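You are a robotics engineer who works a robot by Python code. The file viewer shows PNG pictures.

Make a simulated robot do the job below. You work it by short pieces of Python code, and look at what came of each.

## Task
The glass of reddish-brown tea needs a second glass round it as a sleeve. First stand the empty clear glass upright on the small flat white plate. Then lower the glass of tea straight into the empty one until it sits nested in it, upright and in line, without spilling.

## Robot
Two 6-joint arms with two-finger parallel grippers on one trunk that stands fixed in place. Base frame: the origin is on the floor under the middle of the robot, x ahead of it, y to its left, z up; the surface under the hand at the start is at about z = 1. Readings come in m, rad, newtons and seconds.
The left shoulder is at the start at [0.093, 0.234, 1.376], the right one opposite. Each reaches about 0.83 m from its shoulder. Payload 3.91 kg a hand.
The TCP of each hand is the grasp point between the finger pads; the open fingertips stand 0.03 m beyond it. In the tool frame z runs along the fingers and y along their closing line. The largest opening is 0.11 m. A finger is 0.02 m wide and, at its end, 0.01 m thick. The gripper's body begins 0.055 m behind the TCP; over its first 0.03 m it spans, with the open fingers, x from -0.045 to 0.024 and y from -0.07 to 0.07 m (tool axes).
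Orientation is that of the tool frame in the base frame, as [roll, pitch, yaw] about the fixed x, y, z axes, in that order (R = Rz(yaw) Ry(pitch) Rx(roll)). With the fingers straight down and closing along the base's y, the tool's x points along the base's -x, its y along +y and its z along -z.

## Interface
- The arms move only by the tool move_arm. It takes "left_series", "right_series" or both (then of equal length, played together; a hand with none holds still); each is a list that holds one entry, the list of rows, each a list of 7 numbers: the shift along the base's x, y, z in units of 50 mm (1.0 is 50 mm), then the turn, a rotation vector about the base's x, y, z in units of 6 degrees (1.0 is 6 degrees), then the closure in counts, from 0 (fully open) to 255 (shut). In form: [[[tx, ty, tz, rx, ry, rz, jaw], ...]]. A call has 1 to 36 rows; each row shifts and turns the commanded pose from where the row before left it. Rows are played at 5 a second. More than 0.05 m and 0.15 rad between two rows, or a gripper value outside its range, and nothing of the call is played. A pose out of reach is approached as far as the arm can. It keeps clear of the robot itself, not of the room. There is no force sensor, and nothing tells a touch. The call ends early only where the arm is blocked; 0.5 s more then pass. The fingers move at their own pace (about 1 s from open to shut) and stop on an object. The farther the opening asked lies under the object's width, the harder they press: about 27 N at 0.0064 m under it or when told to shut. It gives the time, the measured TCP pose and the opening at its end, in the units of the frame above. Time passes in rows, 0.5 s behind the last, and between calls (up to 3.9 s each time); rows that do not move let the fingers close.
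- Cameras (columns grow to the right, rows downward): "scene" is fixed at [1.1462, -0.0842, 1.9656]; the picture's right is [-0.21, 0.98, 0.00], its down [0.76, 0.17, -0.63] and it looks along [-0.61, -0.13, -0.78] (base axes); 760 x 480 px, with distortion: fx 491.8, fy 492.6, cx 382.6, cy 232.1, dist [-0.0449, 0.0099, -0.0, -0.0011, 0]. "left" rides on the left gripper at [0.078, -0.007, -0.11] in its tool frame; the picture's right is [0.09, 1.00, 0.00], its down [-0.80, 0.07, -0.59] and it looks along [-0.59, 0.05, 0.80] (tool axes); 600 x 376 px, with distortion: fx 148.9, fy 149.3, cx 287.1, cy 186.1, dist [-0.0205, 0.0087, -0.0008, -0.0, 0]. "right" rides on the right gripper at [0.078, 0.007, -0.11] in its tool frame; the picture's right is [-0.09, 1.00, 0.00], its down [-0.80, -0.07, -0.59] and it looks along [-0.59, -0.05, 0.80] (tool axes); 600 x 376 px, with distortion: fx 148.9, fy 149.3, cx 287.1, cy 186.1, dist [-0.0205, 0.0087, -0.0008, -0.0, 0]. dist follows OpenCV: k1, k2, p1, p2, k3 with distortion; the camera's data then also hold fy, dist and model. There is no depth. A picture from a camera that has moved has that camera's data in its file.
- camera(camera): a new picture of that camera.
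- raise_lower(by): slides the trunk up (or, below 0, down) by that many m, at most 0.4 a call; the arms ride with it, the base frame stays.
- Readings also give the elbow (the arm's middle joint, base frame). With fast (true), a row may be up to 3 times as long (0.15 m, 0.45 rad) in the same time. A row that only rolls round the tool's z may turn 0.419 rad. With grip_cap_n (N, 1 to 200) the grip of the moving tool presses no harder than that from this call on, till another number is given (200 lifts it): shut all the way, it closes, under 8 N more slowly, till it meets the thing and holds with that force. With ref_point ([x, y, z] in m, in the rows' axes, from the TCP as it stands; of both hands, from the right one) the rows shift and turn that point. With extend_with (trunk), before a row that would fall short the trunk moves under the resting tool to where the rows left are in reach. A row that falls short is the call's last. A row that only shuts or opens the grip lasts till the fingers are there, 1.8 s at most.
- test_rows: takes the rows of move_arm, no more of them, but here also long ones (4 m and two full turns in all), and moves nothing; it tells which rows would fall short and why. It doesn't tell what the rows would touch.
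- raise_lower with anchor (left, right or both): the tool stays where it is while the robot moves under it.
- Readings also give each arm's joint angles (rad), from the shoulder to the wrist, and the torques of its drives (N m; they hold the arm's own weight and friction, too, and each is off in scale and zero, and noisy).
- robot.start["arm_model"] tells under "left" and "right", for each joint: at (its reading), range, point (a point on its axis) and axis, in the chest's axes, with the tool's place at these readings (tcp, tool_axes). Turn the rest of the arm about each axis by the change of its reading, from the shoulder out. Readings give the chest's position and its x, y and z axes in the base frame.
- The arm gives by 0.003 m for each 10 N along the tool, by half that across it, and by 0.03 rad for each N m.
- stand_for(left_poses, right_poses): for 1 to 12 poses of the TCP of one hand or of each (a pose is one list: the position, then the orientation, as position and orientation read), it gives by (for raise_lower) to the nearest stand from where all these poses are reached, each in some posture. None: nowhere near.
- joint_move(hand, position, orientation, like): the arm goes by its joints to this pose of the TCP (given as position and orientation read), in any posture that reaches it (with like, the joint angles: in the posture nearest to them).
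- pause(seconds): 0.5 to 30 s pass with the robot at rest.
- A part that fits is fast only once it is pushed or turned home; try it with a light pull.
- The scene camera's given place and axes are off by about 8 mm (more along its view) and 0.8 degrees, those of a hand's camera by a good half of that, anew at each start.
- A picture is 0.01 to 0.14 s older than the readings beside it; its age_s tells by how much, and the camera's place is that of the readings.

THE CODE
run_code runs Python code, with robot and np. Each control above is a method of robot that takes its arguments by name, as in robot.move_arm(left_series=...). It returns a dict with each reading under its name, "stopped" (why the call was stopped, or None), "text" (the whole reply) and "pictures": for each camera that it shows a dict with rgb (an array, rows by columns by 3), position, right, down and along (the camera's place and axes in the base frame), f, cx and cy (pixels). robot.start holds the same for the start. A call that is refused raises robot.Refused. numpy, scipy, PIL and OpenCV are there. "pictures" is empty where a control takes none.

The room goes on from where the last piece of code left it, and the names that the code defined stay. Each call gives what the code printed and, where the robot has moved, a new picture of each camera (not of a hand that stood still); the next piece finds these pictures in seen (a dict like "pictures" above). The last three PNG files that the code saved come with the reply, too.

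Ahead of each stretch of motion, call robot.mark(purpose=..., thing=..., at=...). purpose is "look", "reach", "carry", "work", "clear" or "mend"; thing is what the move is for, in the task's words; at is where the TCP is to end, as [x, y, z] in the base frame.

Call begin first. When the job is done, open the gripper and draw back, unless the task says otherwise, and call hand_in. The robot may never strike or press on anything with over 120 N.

Request:
begin()

```text
The code runs in /workdir/runs/start0.
time_s: 0.0
left_position: [0.6414, 0.2327, 1.0783]
left_orientation: [3.14, 0.001, 3.141]
left_grip_width: 0.11
left_joint angles: [0.85, 0.197, 0.0, 1.189, 0.239, -2.016, 0.145]
left_joint torques: [18.92, 2.9, -0.55, 4.49, 0.01, -0.24, -0.01]
left_elbow: [0.3694, 0.269, 1.1644]
right_position: [0.304, -0.3581, 1.3729]
right_orientation: [-3.141, -0.001, -3.141]
right_grip_width: 0.1101
right_joint angles: [0.386, 2.196, 0.0, 2.269, -0.846, 1.489, -2.499]
right_joint torques: [3.71, 9.56, 0.57, -3.43, -0.12, -0.03, 0.02]
right_elbow: [0.057, -0.5185, 1.5755]
trunk travel left (down, up): [-0.865, 0.075]
chest position: [0.0031, -0.0022, 1.3707]
chest axes: [[1.0, -0.0002, -0.0036], [0.0002, 1.0, 0.0011], [0.0036, -0.0011, 1.0]]
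at 0 s; pictures: scene, right, left
```

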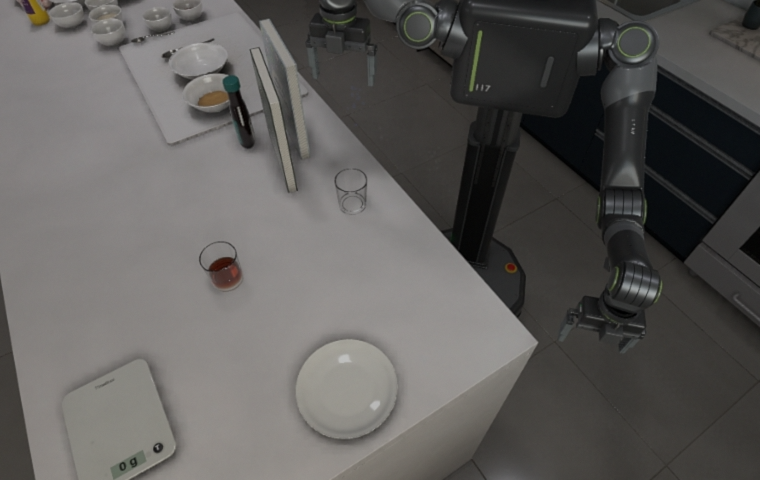

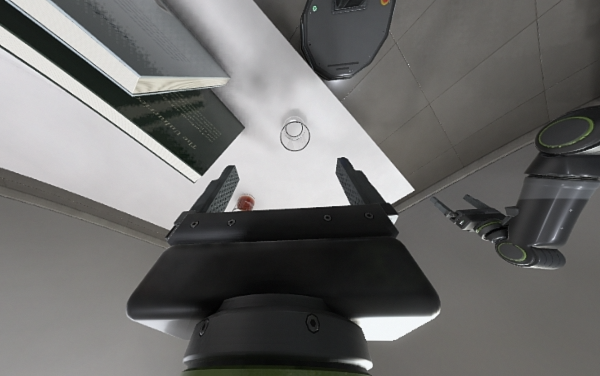

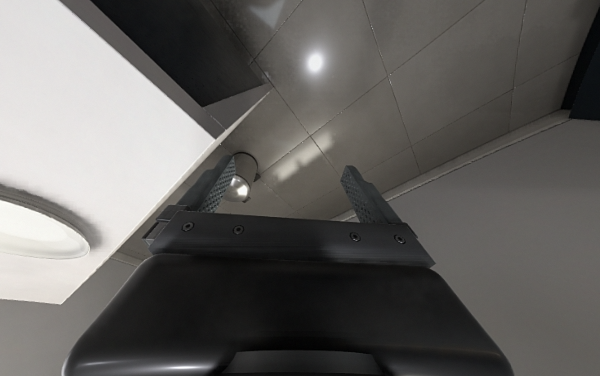

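```python
import cv2, json
from PIL import Image
S=robot.start
print(S.keys())
for k,v in S['pictures'].items():
    print(k,{a:(b if a!='rgb' else b.shape) for a,b in v.items()})
print(json.dumps(S['arm_model'],default=str))
print(S['text'])
def up(rgb,box,s,name):
    x0,y0,x1,y1=box
    im=Image.fromarray(rgb[y0:y1,x0:x1]).resize(((x1-x0)*s,(y1-y0)*s),Image.BICUBIC)
    im.save(name)
P0=S['pictures']
up(P0['scene']['rgb'],(0,0,760,480),2,'a.png')
up(P0['scene']['rgb'],(180,150,400,310),6,'b.png')
up(P0['right']['rgb'],(200,80,360,230),7,'c.png')
```

```text
dict_keys(['stopped', 'text', 'time_s', 'left_position', 'left_orientation', 'left_grip_width', 'left_joint angles', 'left_joint torques', 'left_elbow', 'right_position', 'right_orientation', 'right_grip_width', 'right_joint angles', 'right_joint torques', 'right_elbow', 'trunk travel left (down, up)', 'chest position', 'chest axes', 'pictures', 'arm_model'])
scene {'position': array([ 1.1462, -0.0842,  1.9656]), 'right': array([-0.2135,  0.9769,  0.    ]), 'down': array([ 0.7621,  0.1666, -0.6256]), 'along': array([-0.6112, -0.1336, -0.7801]), 'f': 491.8, 'cx': 382.6, 'cy': 232.1, 'fy': 492.6, 'dist': array([-0.0449,  0.0099, -0.    , -0.0011,  0.    ]), 'model': 'radial', 'age_s': 0.037, 'rgb': (480, 760, 3)}
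right {'position': array([ 0.2251, -0.352 ,  1.4824]), 'right': array([8.780e-02, 9.961e-01, 3.000e-04]), 'down': array([ 0.8012, -0.0708,  0.5942]), 'along': array([ 0.5919, -0.0519, -0.8043]), 'f': 148.9, 'cx': 287.1, 'cy': 186.1, 'fy': 149.3, 'dist': array([-0.0205,  0.0087, -0.0008, -0.    ,  0.    ]), 'model': 'radial', 'age_s': 0.026, 'rgb': (376, 600, 3)}
left {'position': array([0.5636, 0.2275, 1.1883]), 'right': array([-0.0885,  0.9961,  0.0021]), 'down': array([0.8019, 0.07  , 0.5933]), 'along': array([ 0.5909,  0.0541, -0.8049]), 'f': 148.9, 'cx': 287.1, 'cy': 186.1, 'fy': 149.3, 'dist': array([-0.0205,  0.0087, -0.0008, -0.    ,  0.    ]), 'model': 'radial', 'age_s': 0.033, 'rgb': (376, 600, 3)}
{"left": {"at": [0.84998, 0.19775, 0.0, 1.18909, 0.23824, -2.01551, 0.14521], "range": [[-1.15192, 2.96706], [-0.40143, 2.56563], [0.0, 0.0], [0.03491, 2.51327], [-2.86234, 2.86234], [-2.00713, 2.00713], [-3.00197, 3.00197]], "point": [[0.075, 0.1665, 0.0003], [0.088, 0.2351, 0.006], [0.167, 0.2468, -0.0622], [0.3645, 0.2705, -0.2066], [0.4563, 0.2619, -0.1836], [0.6318, 0.2362, -0.0976], [0.6322, 0.2362, -0.1526]], "axis": [[0.0009, -0.9692, -0.2463], [0.6574, -0.185, 0.7304], [0.0, 0.0, 0.0], [-0.0384, -0.9763, -0.2128], [-0.8904, 0.1301, -0.4361], [-0.1444, -0.9895, -0.0004], [-0.0066, 0.0006, 1.0]], "slides": [false, false, false, false, false, false, false], "tcp": [0.6331, 0.2361, -0.2876], "tool_axes": [[-1.0, -0.0003, -0.0066], [-0.0003, 1.0, -0.0006], [0.0066, -0.0006, -1.0]]}, "right": {"at": [0.38537, 2.1958, 0.0, 2.26893, -0.84631, 1.48859, -2.49984], "range": [[-1.15192, 2.96706], [-0.40143, 2.56563], [0.0, 0.0], [0.03491, 2.51327], [-2.86234, 2.86234], [-2.00713, 2.00713], [-3.00197, 3.00197]], "point": [[0.075, -0.1635, 0.0006], [0.0815, -0.2332, 0.002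], [0.0669, -0.319, 0.0607], [0.0511, -0.5173, 0.2051], [0.135, -0.4732, 0.2112], [0.2925, -0.3555, 0.1958], [0.2928, -0.3556, 0.1408]], "axis": [[-0.0009, -0.9686, 0.2485], [-0.9253, -0.0934, -0.3675], [0.0, 0.0, 0.0], [-0.3525, 0.5691, 0.7429], [0.7987, 0.5967, -0.0781], [-0.5988, 0.8009, -0.0054], [0.0064, -0.002, -1.0]], "slides": [false, false, false, false, false, false, false], "tcp": [0.2937, -0.3559, 0.0058], "tool_axes": [[-1.0, -0.0002, -0.0064], [-0.0002, 1.0, -0.002], [0.0064, -0.002, -1.0]]}}
time_s: 0.0
left_position: [0.6414, 0.2327, 1.0783]
left_orientation: [3.14, 0.001, 3.141]
left_grip_width: 0.11
left_joint angles: [0.85, 0.197, 0.0, 1.189, 0.239, -2.016, 0.145]
left_joint torques: [18.92, 2.9, -0.55, 4.49, 0.01, -0.24, -0.01]
left_elbow: [0.3694, 0.269, 1.1644]
right_position: [0.304, -0.3581, 1.3729]
right_orientation: [-3.141, -0.001, -3.141]
right_grip_width: 0.1101
right_joint angles: [0.386, 2.196, 0.0, 2.269, -0.846, 1.489, -2.499]
right_joint torques: [3.71, 9.56, 0.57, -3.43, -0.12, -0.03, 0.02]
right_elbow: [0.057, -0.5185, 1.5755]
trunk travel left (down, up): [-0.865, 0.075]
chest position: [0.0031, -0.0022, 1.3707]
chest axes: [[1.0, -0.0002, -0.0036], [0.0002, 1.0, 0.0011], [0.0036, -0.0011, 1.0]]
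at 0 s; pictures: a.png, b.png, c.png
```

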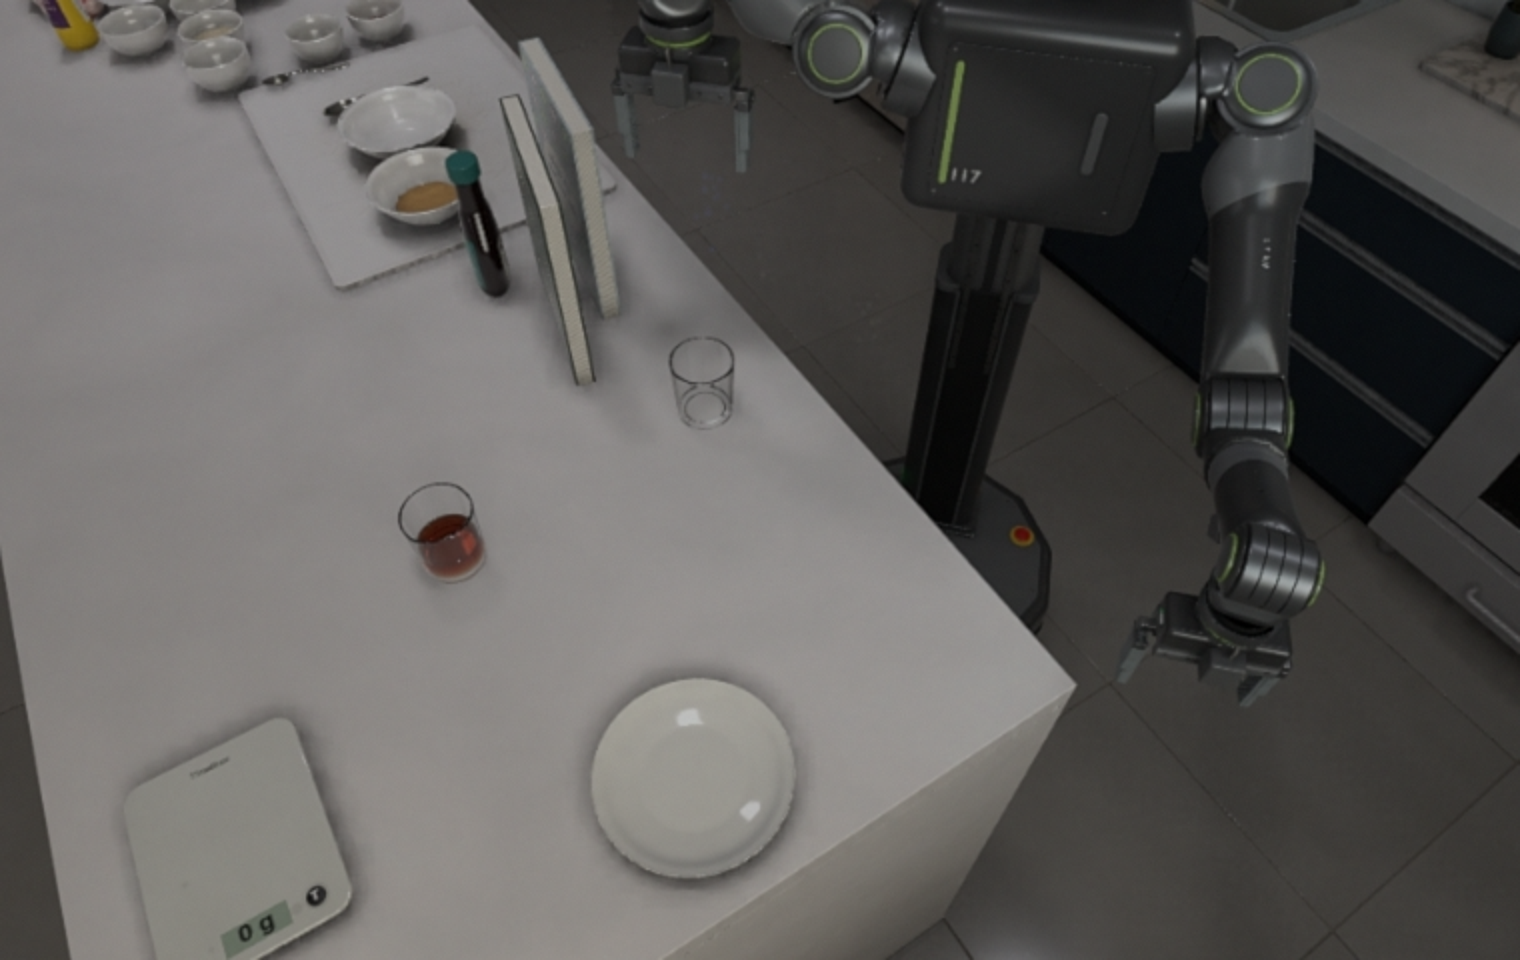

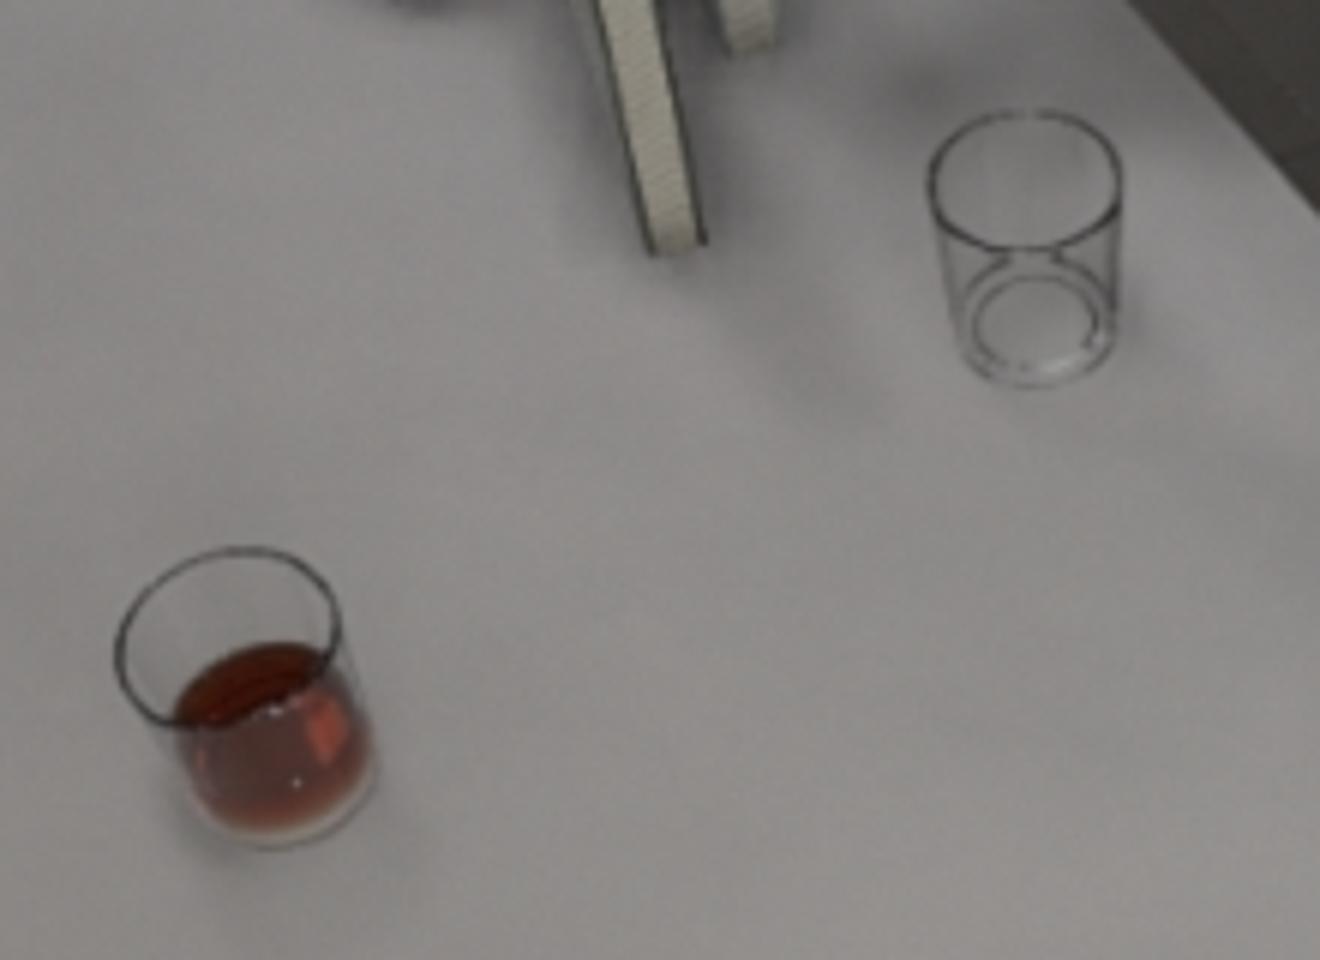

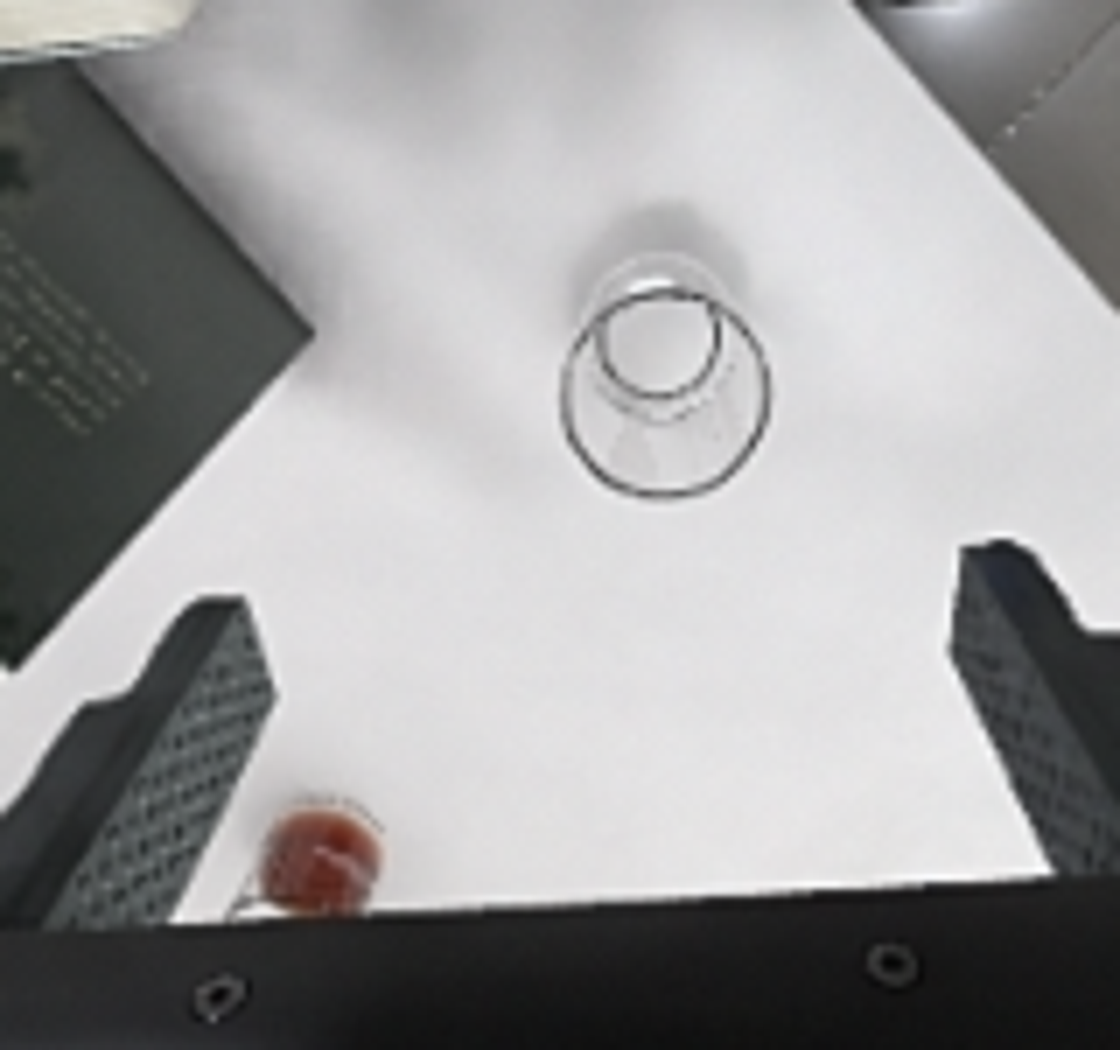

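```python
from scipy.spatial.transform import Rotation as Rot
from scipy.optimize import least_squares
def KD(c):
    return np.array([[c['f'],0,c['cx']],[0,c['fy'],c['cy']],[0,0,1.]]),np.array(c['dist'],float)
def CR(c):
    M=np.array([c['right'],c['down'],c['along']],float)
    u,s,vt=np.linalg.svd(M); return u@vt
def ray(c,px):
    K,D=KD(c)
    n=cv2.undistortPointsIter(np.array(px,float).reshape(-1,1,2),K,D,None,None,(3,50,1e-9)).reshape(-1,2)
    d=np.c_[n,np.ones(len(n))]@CR(c)
    return d/np.linalg.norm(d,axis=1)[:,None]
def onz(c,px,z):
    d=ray(c,px); p=np.array(c['position'])
    return p+d*((z-p[2])/d[:,2])[:,None]
def proj(c,X):
    K,D=KD(c); X=np.array(X,float).reshape(-1,3)
    Y=(X-np.array(c['position']))@CR(c).T
    return cv2.projectPoints(Y,np.zeros(3),np.zeros(3),K,D)[0].reshape(-1,2)
def tri(*obs):
    A=np.zeros((3,3));b=np.zeros(3)
    for c,px in obs:
        d=ray(c,px)[0];M=np.eye(3)-np.outer(d,d);A+=M;b+=M@np.array(c['position'])
    X=np.linalg.solve(A,b)
    return X,[proj(c,X)[0]-np.array(px) for c,px in obs]
np.set_printoptions(precision=4,suppress=True)
sc,rc,lc=P0['scene'],P0['right'],P0['left']
print('corner',tri((sc,(537.5,342.3)),(rc,(415,191.5)),(lc,(225,130))))
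print('corner',tri((sc,(537.5,342.3)),(lc,(225,130))))
print('empty rim',tri((sc,(180+1026/6-.5,150+181/6-.5)),(rc,(200+666/7-.5,80+394/7-.5))))
print('empty base',tri((sc,(180+1036/6-.5,150+325/6-.5)),(rc,(200+660/7-.5,80+335/7-.5))))
print('book corner',tri((sc,(180+706/6-.5,150+243/6-.5)),(rc,(200+314/7-.5,80+333/7-.5))))
for z in (0.9,0.95,1.0):
    print(z,onz(sc,[(537.5,342.3),(347,388),(226,274),(352,204),(296,388),(397,388)],z))
up(P0['left']['rgb'],(0,80,280,320),5,'a.png')
up(P0['right']['rgb'],(0,0,600,260),3,'b.png')
up(P0['scene']['rgb'],(270,320,430,460),7,'c.png')
```

```text
corner (array([0.6292, 0.1428, 1.009 ]), [array([2.11  , 4.5903]), array([ 3.0138, -3.6491]), array([-12.9633,   6.4039])])
corner (array([0.619 , 0.1477, 0.9978]), [array([3.2232, 3.0232]), array([-6.943 , -4.5113])])
empty rim (array([ 0.3422, -0.3416,  1.1196]), [array([-0.9767, -0.0164]), array([ 0.9205, -0.3388])])
empty base (array([ 0.3448, -0.3408,  1.0363]), [array([-0.9026, -0.0031]), array([ 0.751 , -0.2852])])
book corner (array([ 0.3315, -0.4868,  1.0393]), [array([0.8613, 0.2444]), array([-0.7682,  0.2349])])
0.9 [[ 0.5594  0.1635  0.9   ]
 [ 0.7615 -0.2492  0.9   ]
 [ 0.5353 -0.6359  0.9   ]
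 [ 0.2281 -0.376   0.9   ]
 [ 0.7861 -0.36    0.9   ]
 [ 0.7378 -0.1406  0.9   ]]
0.95 [[ 0.5869  0.1518  0.95  ]
 [ 0.7796 -0.2414  0.95  ]
 [ 0.564  -0.6101  0.95  ]
 [ 0.2712 -0.3624  0.95  ]
 [ 0.803  -0.347   0.95  ]
 [ 0.757  -0.1379  0.95  ]]
1.0 [[ 0.6145  0.1402  1.    ]
 [ 0.7976 -0.2337  1.    ]
 [ 0.5926 -0.5842  1.    ]
 [ 0.3142 -0.3487  1.    ]
 [ 0.8199 -0.3341  1.    ]
 [ 0.7761 -0.1353  1.    ]]
at 0 s; pictures: a.png, b.png, c.png
```

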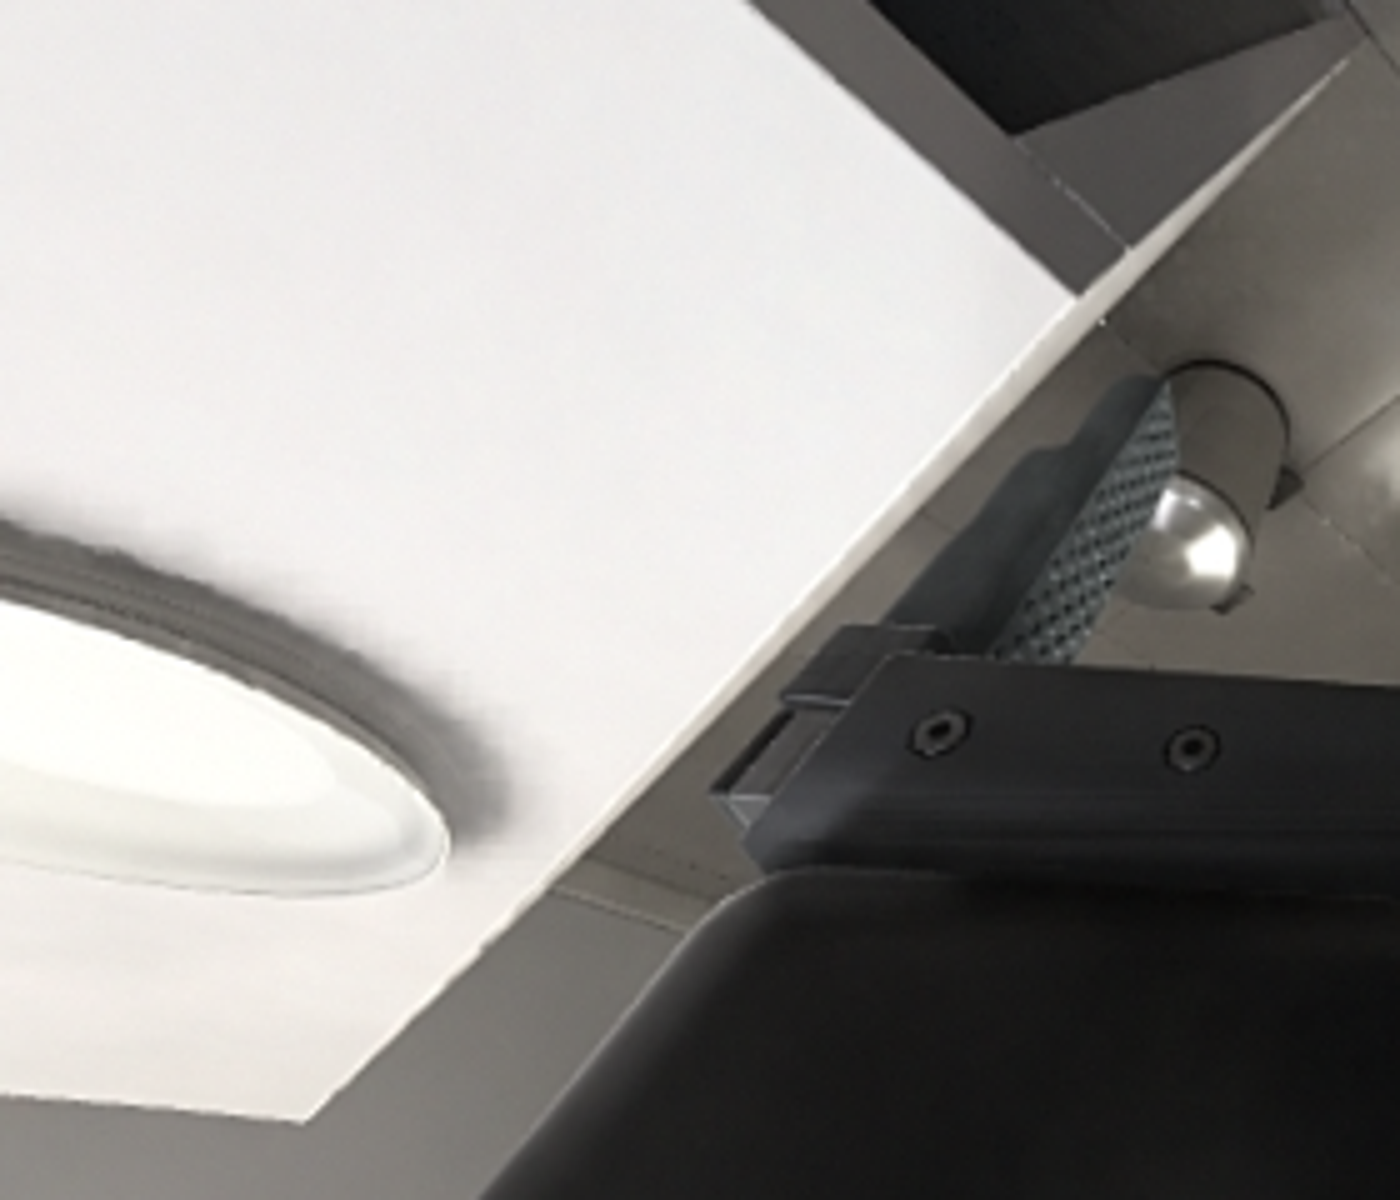

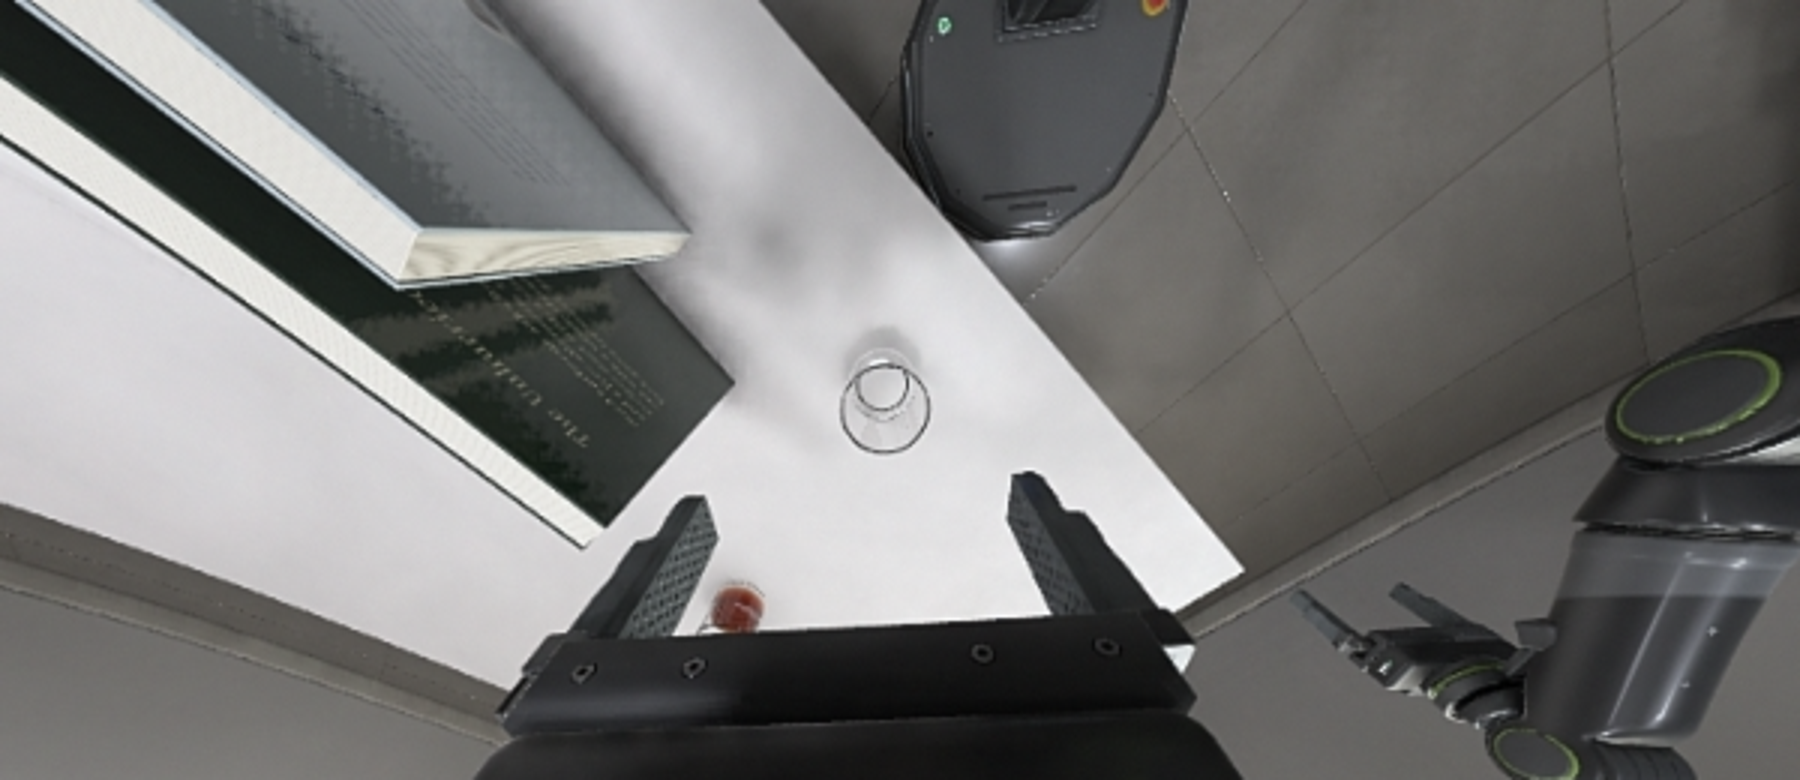

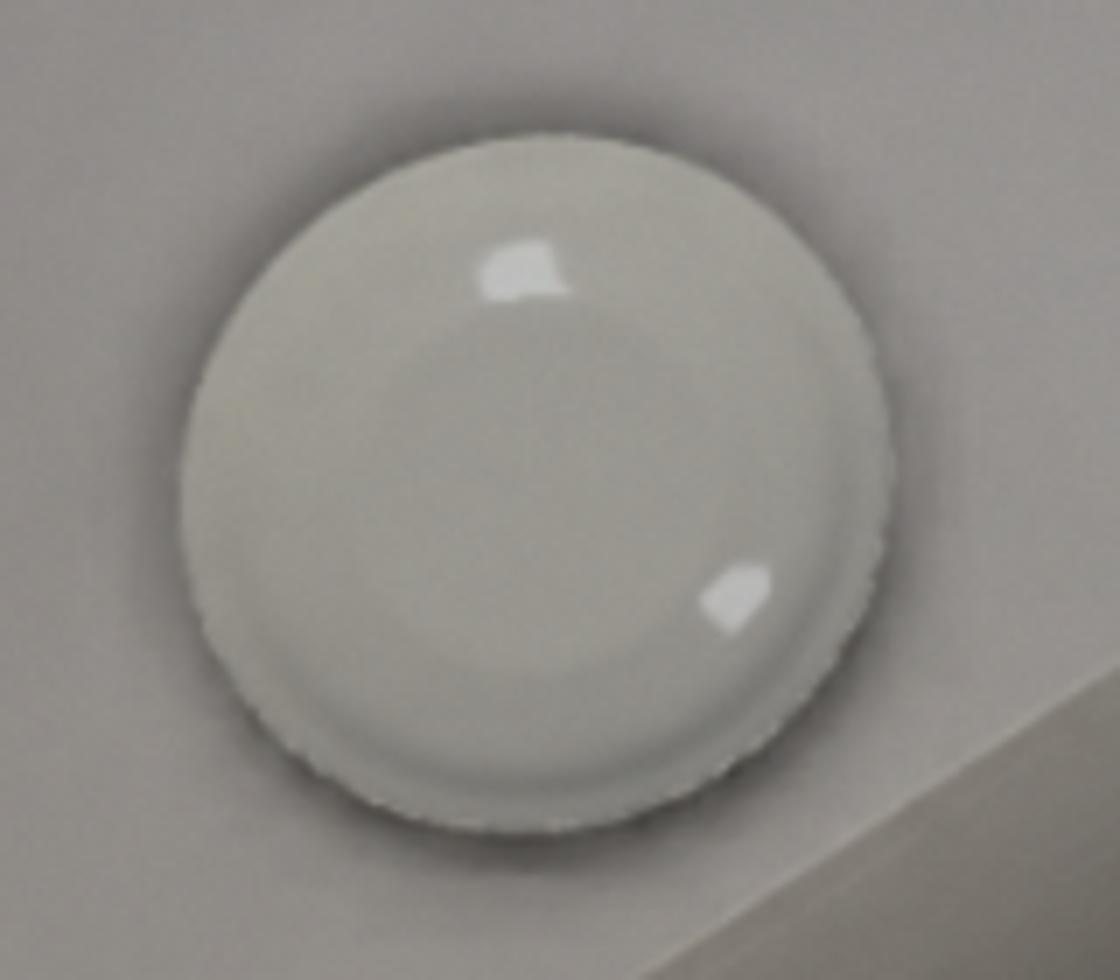

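```python
print('corner',tri((sc,(537.5,342.3)),(rc,(414.3,190)),(lc,(215.3,138.7))))
print('corner s-l',tri((sc,(537.5,342.3)),(lc,(215.3,138.7))))
print('corner r-l',tri((rc,(414.3,190)),(lc,(215.3,138.7))))
# average several scene pictures against the grain
def avg(cam,n=8):
    ims=[];c=None
    for i in range(n):
        c=robot.camera(camera=cam)['pictures'][cam]; ims.append(c['rgb'].astype(float))
    c=dict(c); c['rgb']=np.clip(np.mean(ims,0)+.5,0,255).astype(np.uint8); c['f32']=np.mean(ims,0); return c
sc=avg('scene'); rc=avg('right'); lc=avg('left')
def upc(c,box,s,name,pts=None,lo=None,hi=None):
    x0,y0,x1,y1=box
    a=c.get('f32',c['rgb']).astype(np.float32)[y0:y1,x0:x1]
    a=cv2.resize(a,None,fx=s,fy=s,interpolation=cv2.INTER_CUBIC)
    lo=np.percentile(a,0.2) if lo is None else lo; hi=np.percentile(a,99.8) if hi is None else hi
    a=np.ascontiguousarray(np.clip((a-lo)/(hi-lo)*255,0,255).astype(np.uint8))
    if pts is not None:
        for col,pp in pts:
            for p in np.array(pp).reshape(-1,2):
                if np.all(np.abs(p)<1e4): cv2.circle(a,(int(round((p[0]-x0+.5)*s-.5)),int(round((p[1]-y0+.5)*s-.5))),1,col,-1)
    if name: Image.fromarray(a).save(name)
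    return a
upc(sc,(190,230,260,300),14,'a.png')
upc(sc,(317,158,387,228),14,'b.png')
upc(rc,(270,105,320,160),18,'c.png')
print(rc['position'],rc['along'],lc['position'])
```

```text
corner (array([0.631 , 0.1378, 1.0113]), [array([-0.0363,  4.4143]), array([ 2.6432, -1.3498]), array([-8.0122, -0.5065])])
corner s-l (array([0.6264, 0.1423, 1.0134]), [array([2.4459, 2.4011]), array([-5.7041, -3.5162])])
corner r-l (array([0.6401, 0.1399, 1.0007]), [array([ 0.4239, -1.2074]), array([-1.1922,  3.8597])])
[ 0.2251 -0.352   1.4824] [ 0.5919 -0.0519 -0.8043] [0.5636 0.2275 1.1883]
at 0 s; pictures: a.png, b.png, c.png
```

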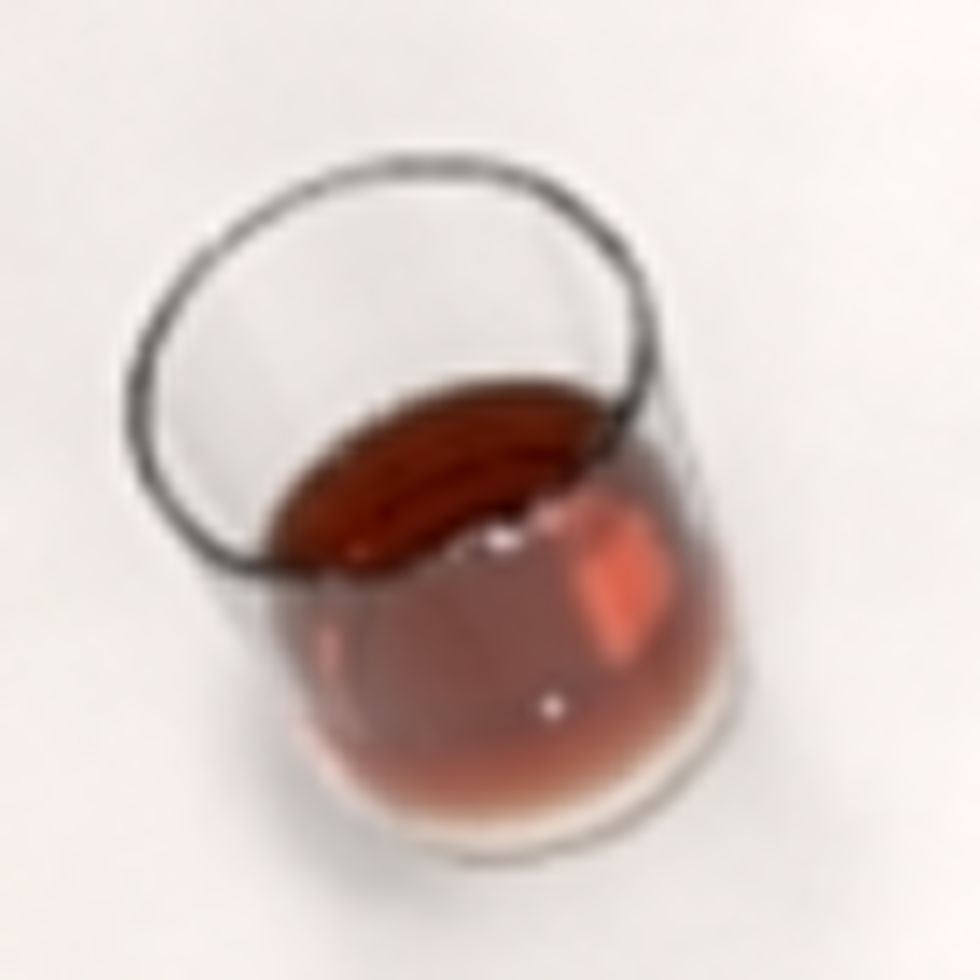

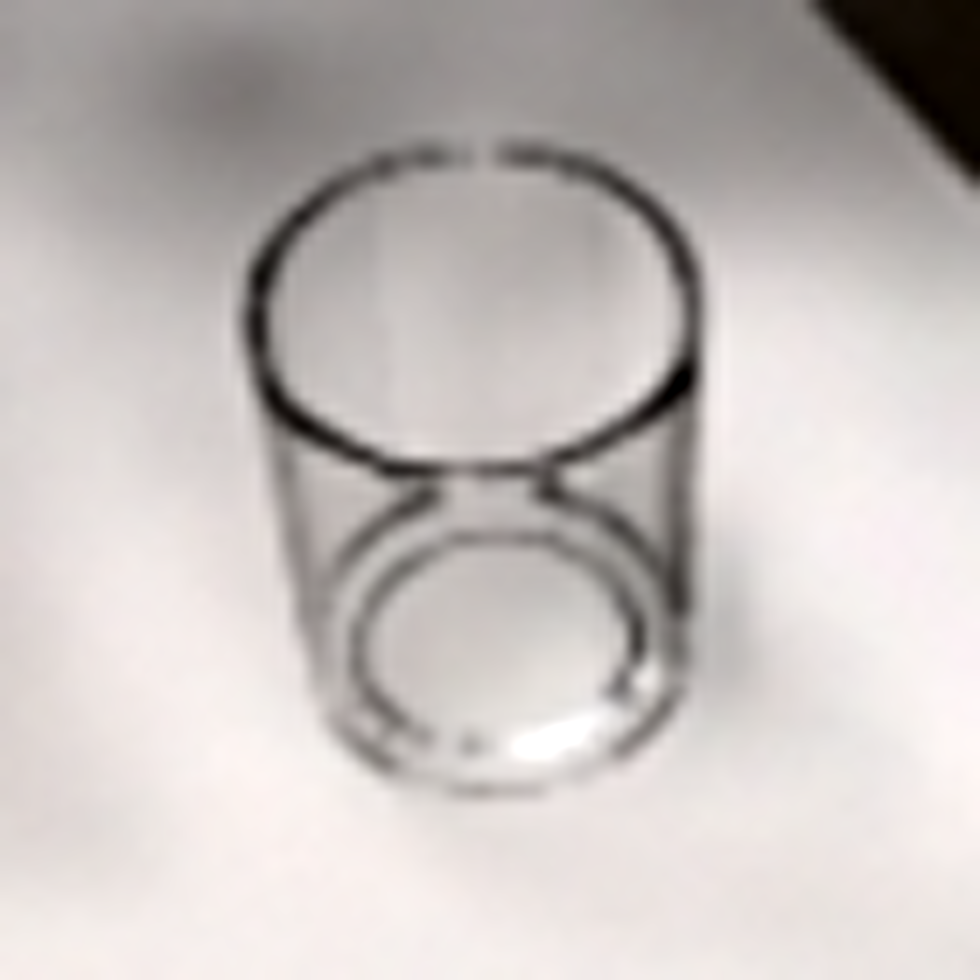

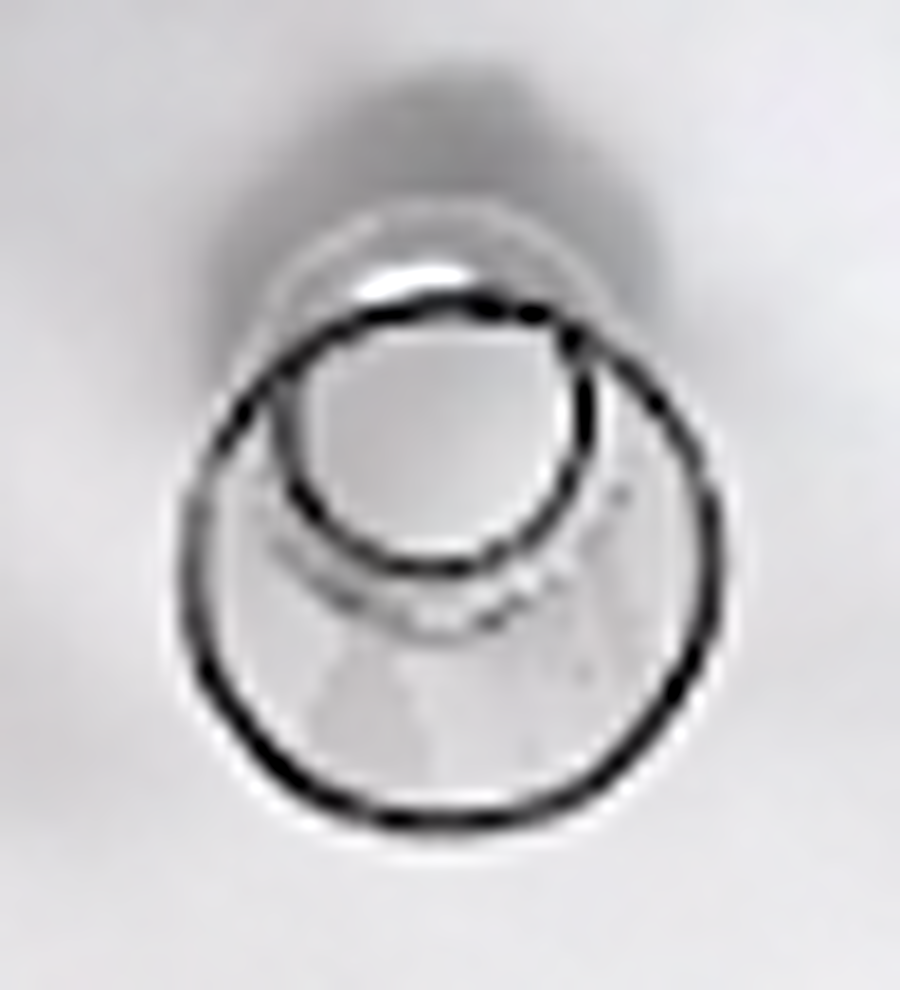

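```python
def T_of(r,h):
    return np.array(r[h+'_position'],float),Rot.from_euler('xyz',r[h+'_orientation']).as_matrix()
def tips(r,h,w=None):
    p,R=T_of(r,h); w=r[h+'_grip_width'] if w is None else w
    L=[[sx*0.01,sy*(w/2+t),0.03] for sy in(-1,1) for sx in(-1,1) for t in (0,0.01)]
    return p+np.array(L)@R.T
a=upc(sc,(295,20,395,100),8,None,[((255,0,0),proj(sc,tips(S,'right')))])
b=upc(sc,(550,285,650,365),8,None,[((255,0,0),proj(sc,tips(S,'left')))])
Image.fromarray(np.hstack([a,b])).save('a.png')
upc(rc,(190,145,390,225),8,'b.png',[((255,0,0),proj(rc,tips(S,'right')))])
upc(lc,(190,140,390,220),8,'c.png',[((255,0,0),proj(lc,tips(S,'left')))])
print(proj(rc,tips(S,'right')));print(proj(lc,tips(S,'left')))
print(proj(sc,tips(S,'right')));print(proj(sc,tips(S,'left')))
```

```text
[[240.0666 179.5967]
 [231.4672 180.2497]
 [234.8465 163.8316]
 [225.6261 164.5983]
 [338.823  172.1301]
 [348.0833 171.4327]
 [341.1192 155.1909]
 [351.1093 154.3963]]
[[234.2513 171.1912]
 [224.9656 170.4908]
 [231.8962 154.1163]
 [221.8803 153.3167]
 [333.1103 178.6834]
 [341.7197 179.3393]
 [338.2546 162.8009]
 [347.4833 163.5724]]
[[314.7791  90.6234]
 [310.2703  90.036 ]
 [317.5643  85.1774]
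 [313.1048  84.604 ]
 [365.2725  97.2682]
 [369.9347  97.8881]
 [367.4924  91.6655]
 [372.1011  92.2708]]
[[561.701  351.4869]
 [556.6903 350.5445]
 [561.6641 342.592 ]
 [556.7129 341.6694]
 [617.3526 361.9102]
 [622.4584 362.8627]
 [616.6505 352.7998]
 [621.6947 353.7329]]
at 0 s; pictures: a.png, b.png, c.png
```

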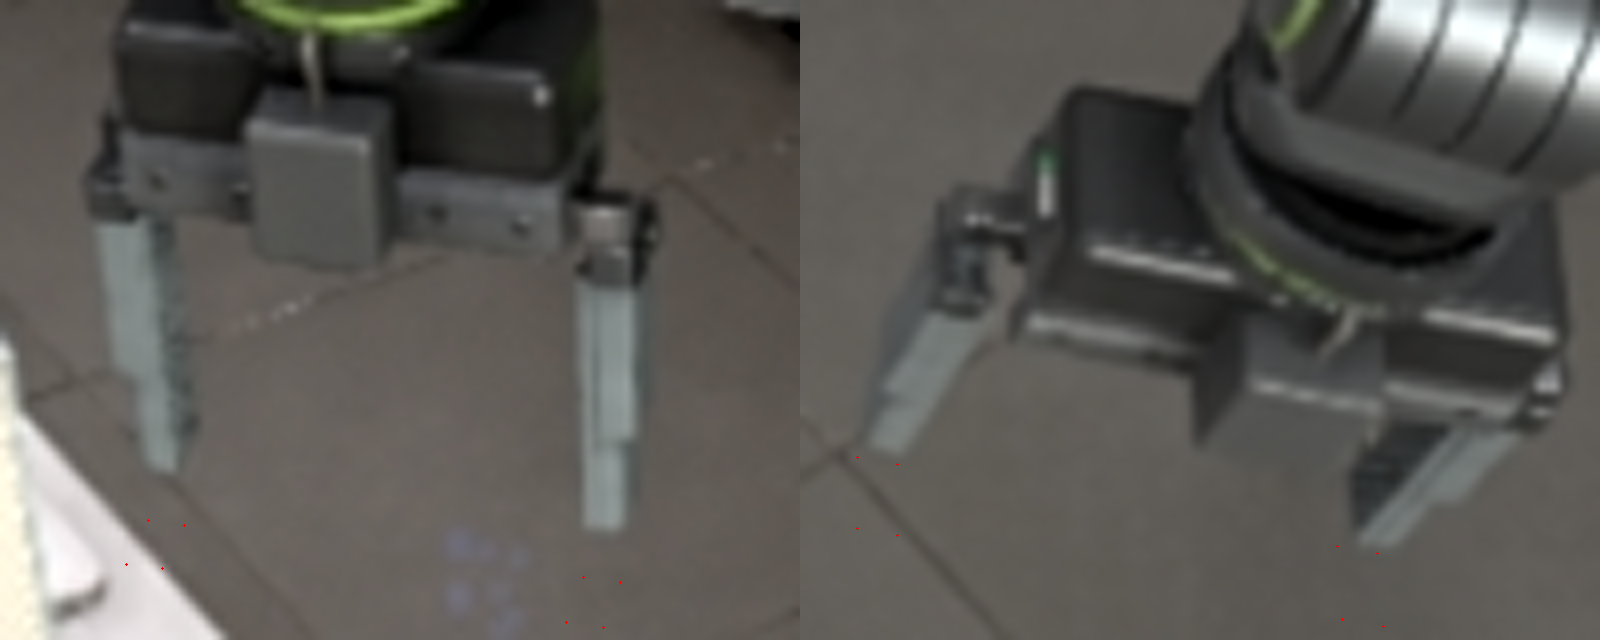

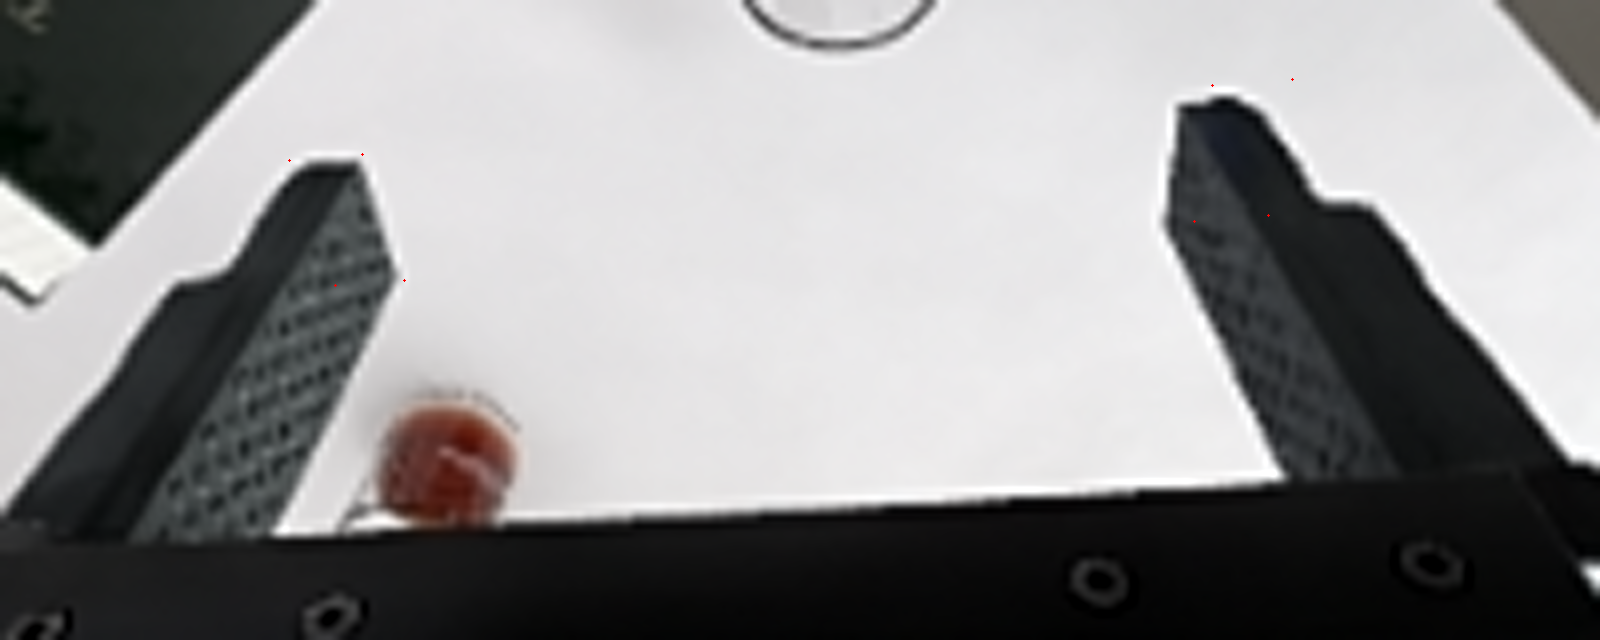

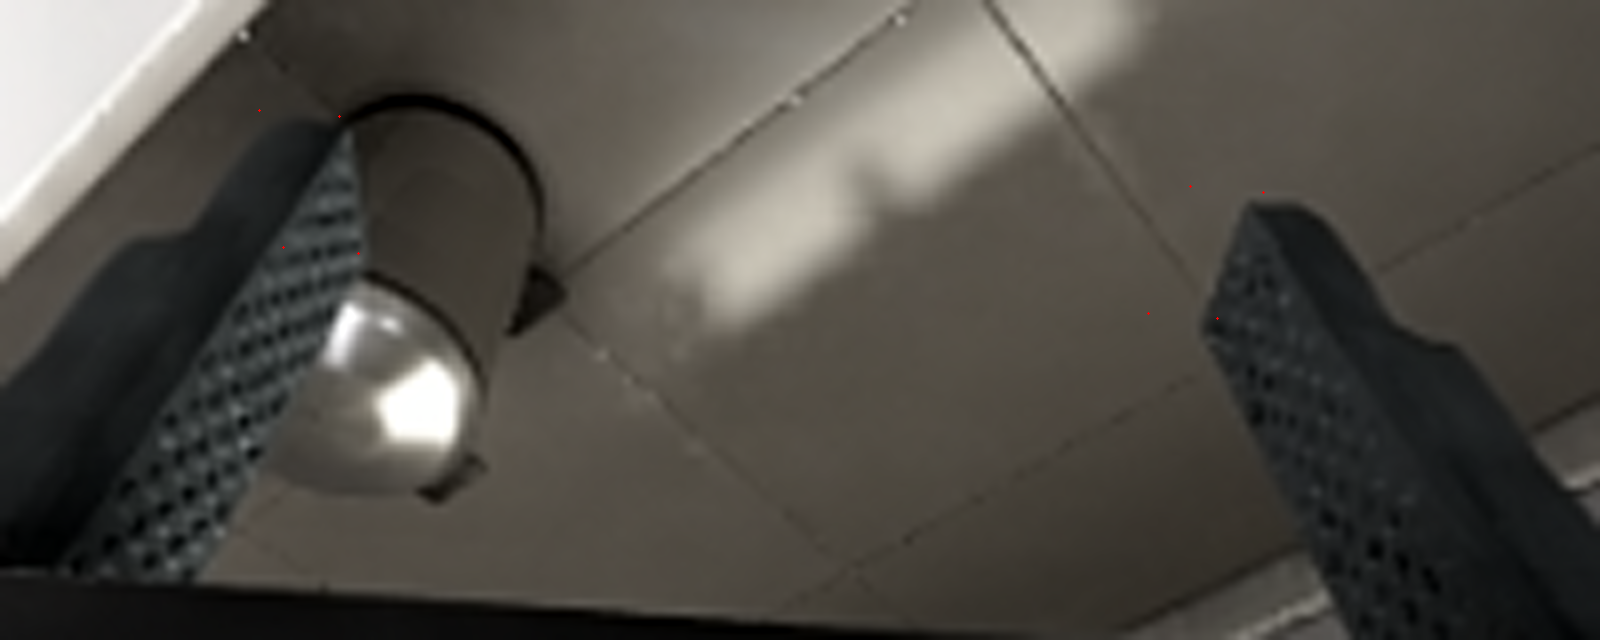

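```python
upc(rc,(170,200,400,245),7,'a.png',lo=0,hi=110)
upc(lc,(170,210,420,255),7,'b.png',lo=0,hi=110)
upc(sc,(220,10,330,200),7,'c.png')
```

```text
at 0 s; pictures: a.png, b.png, c.png
```

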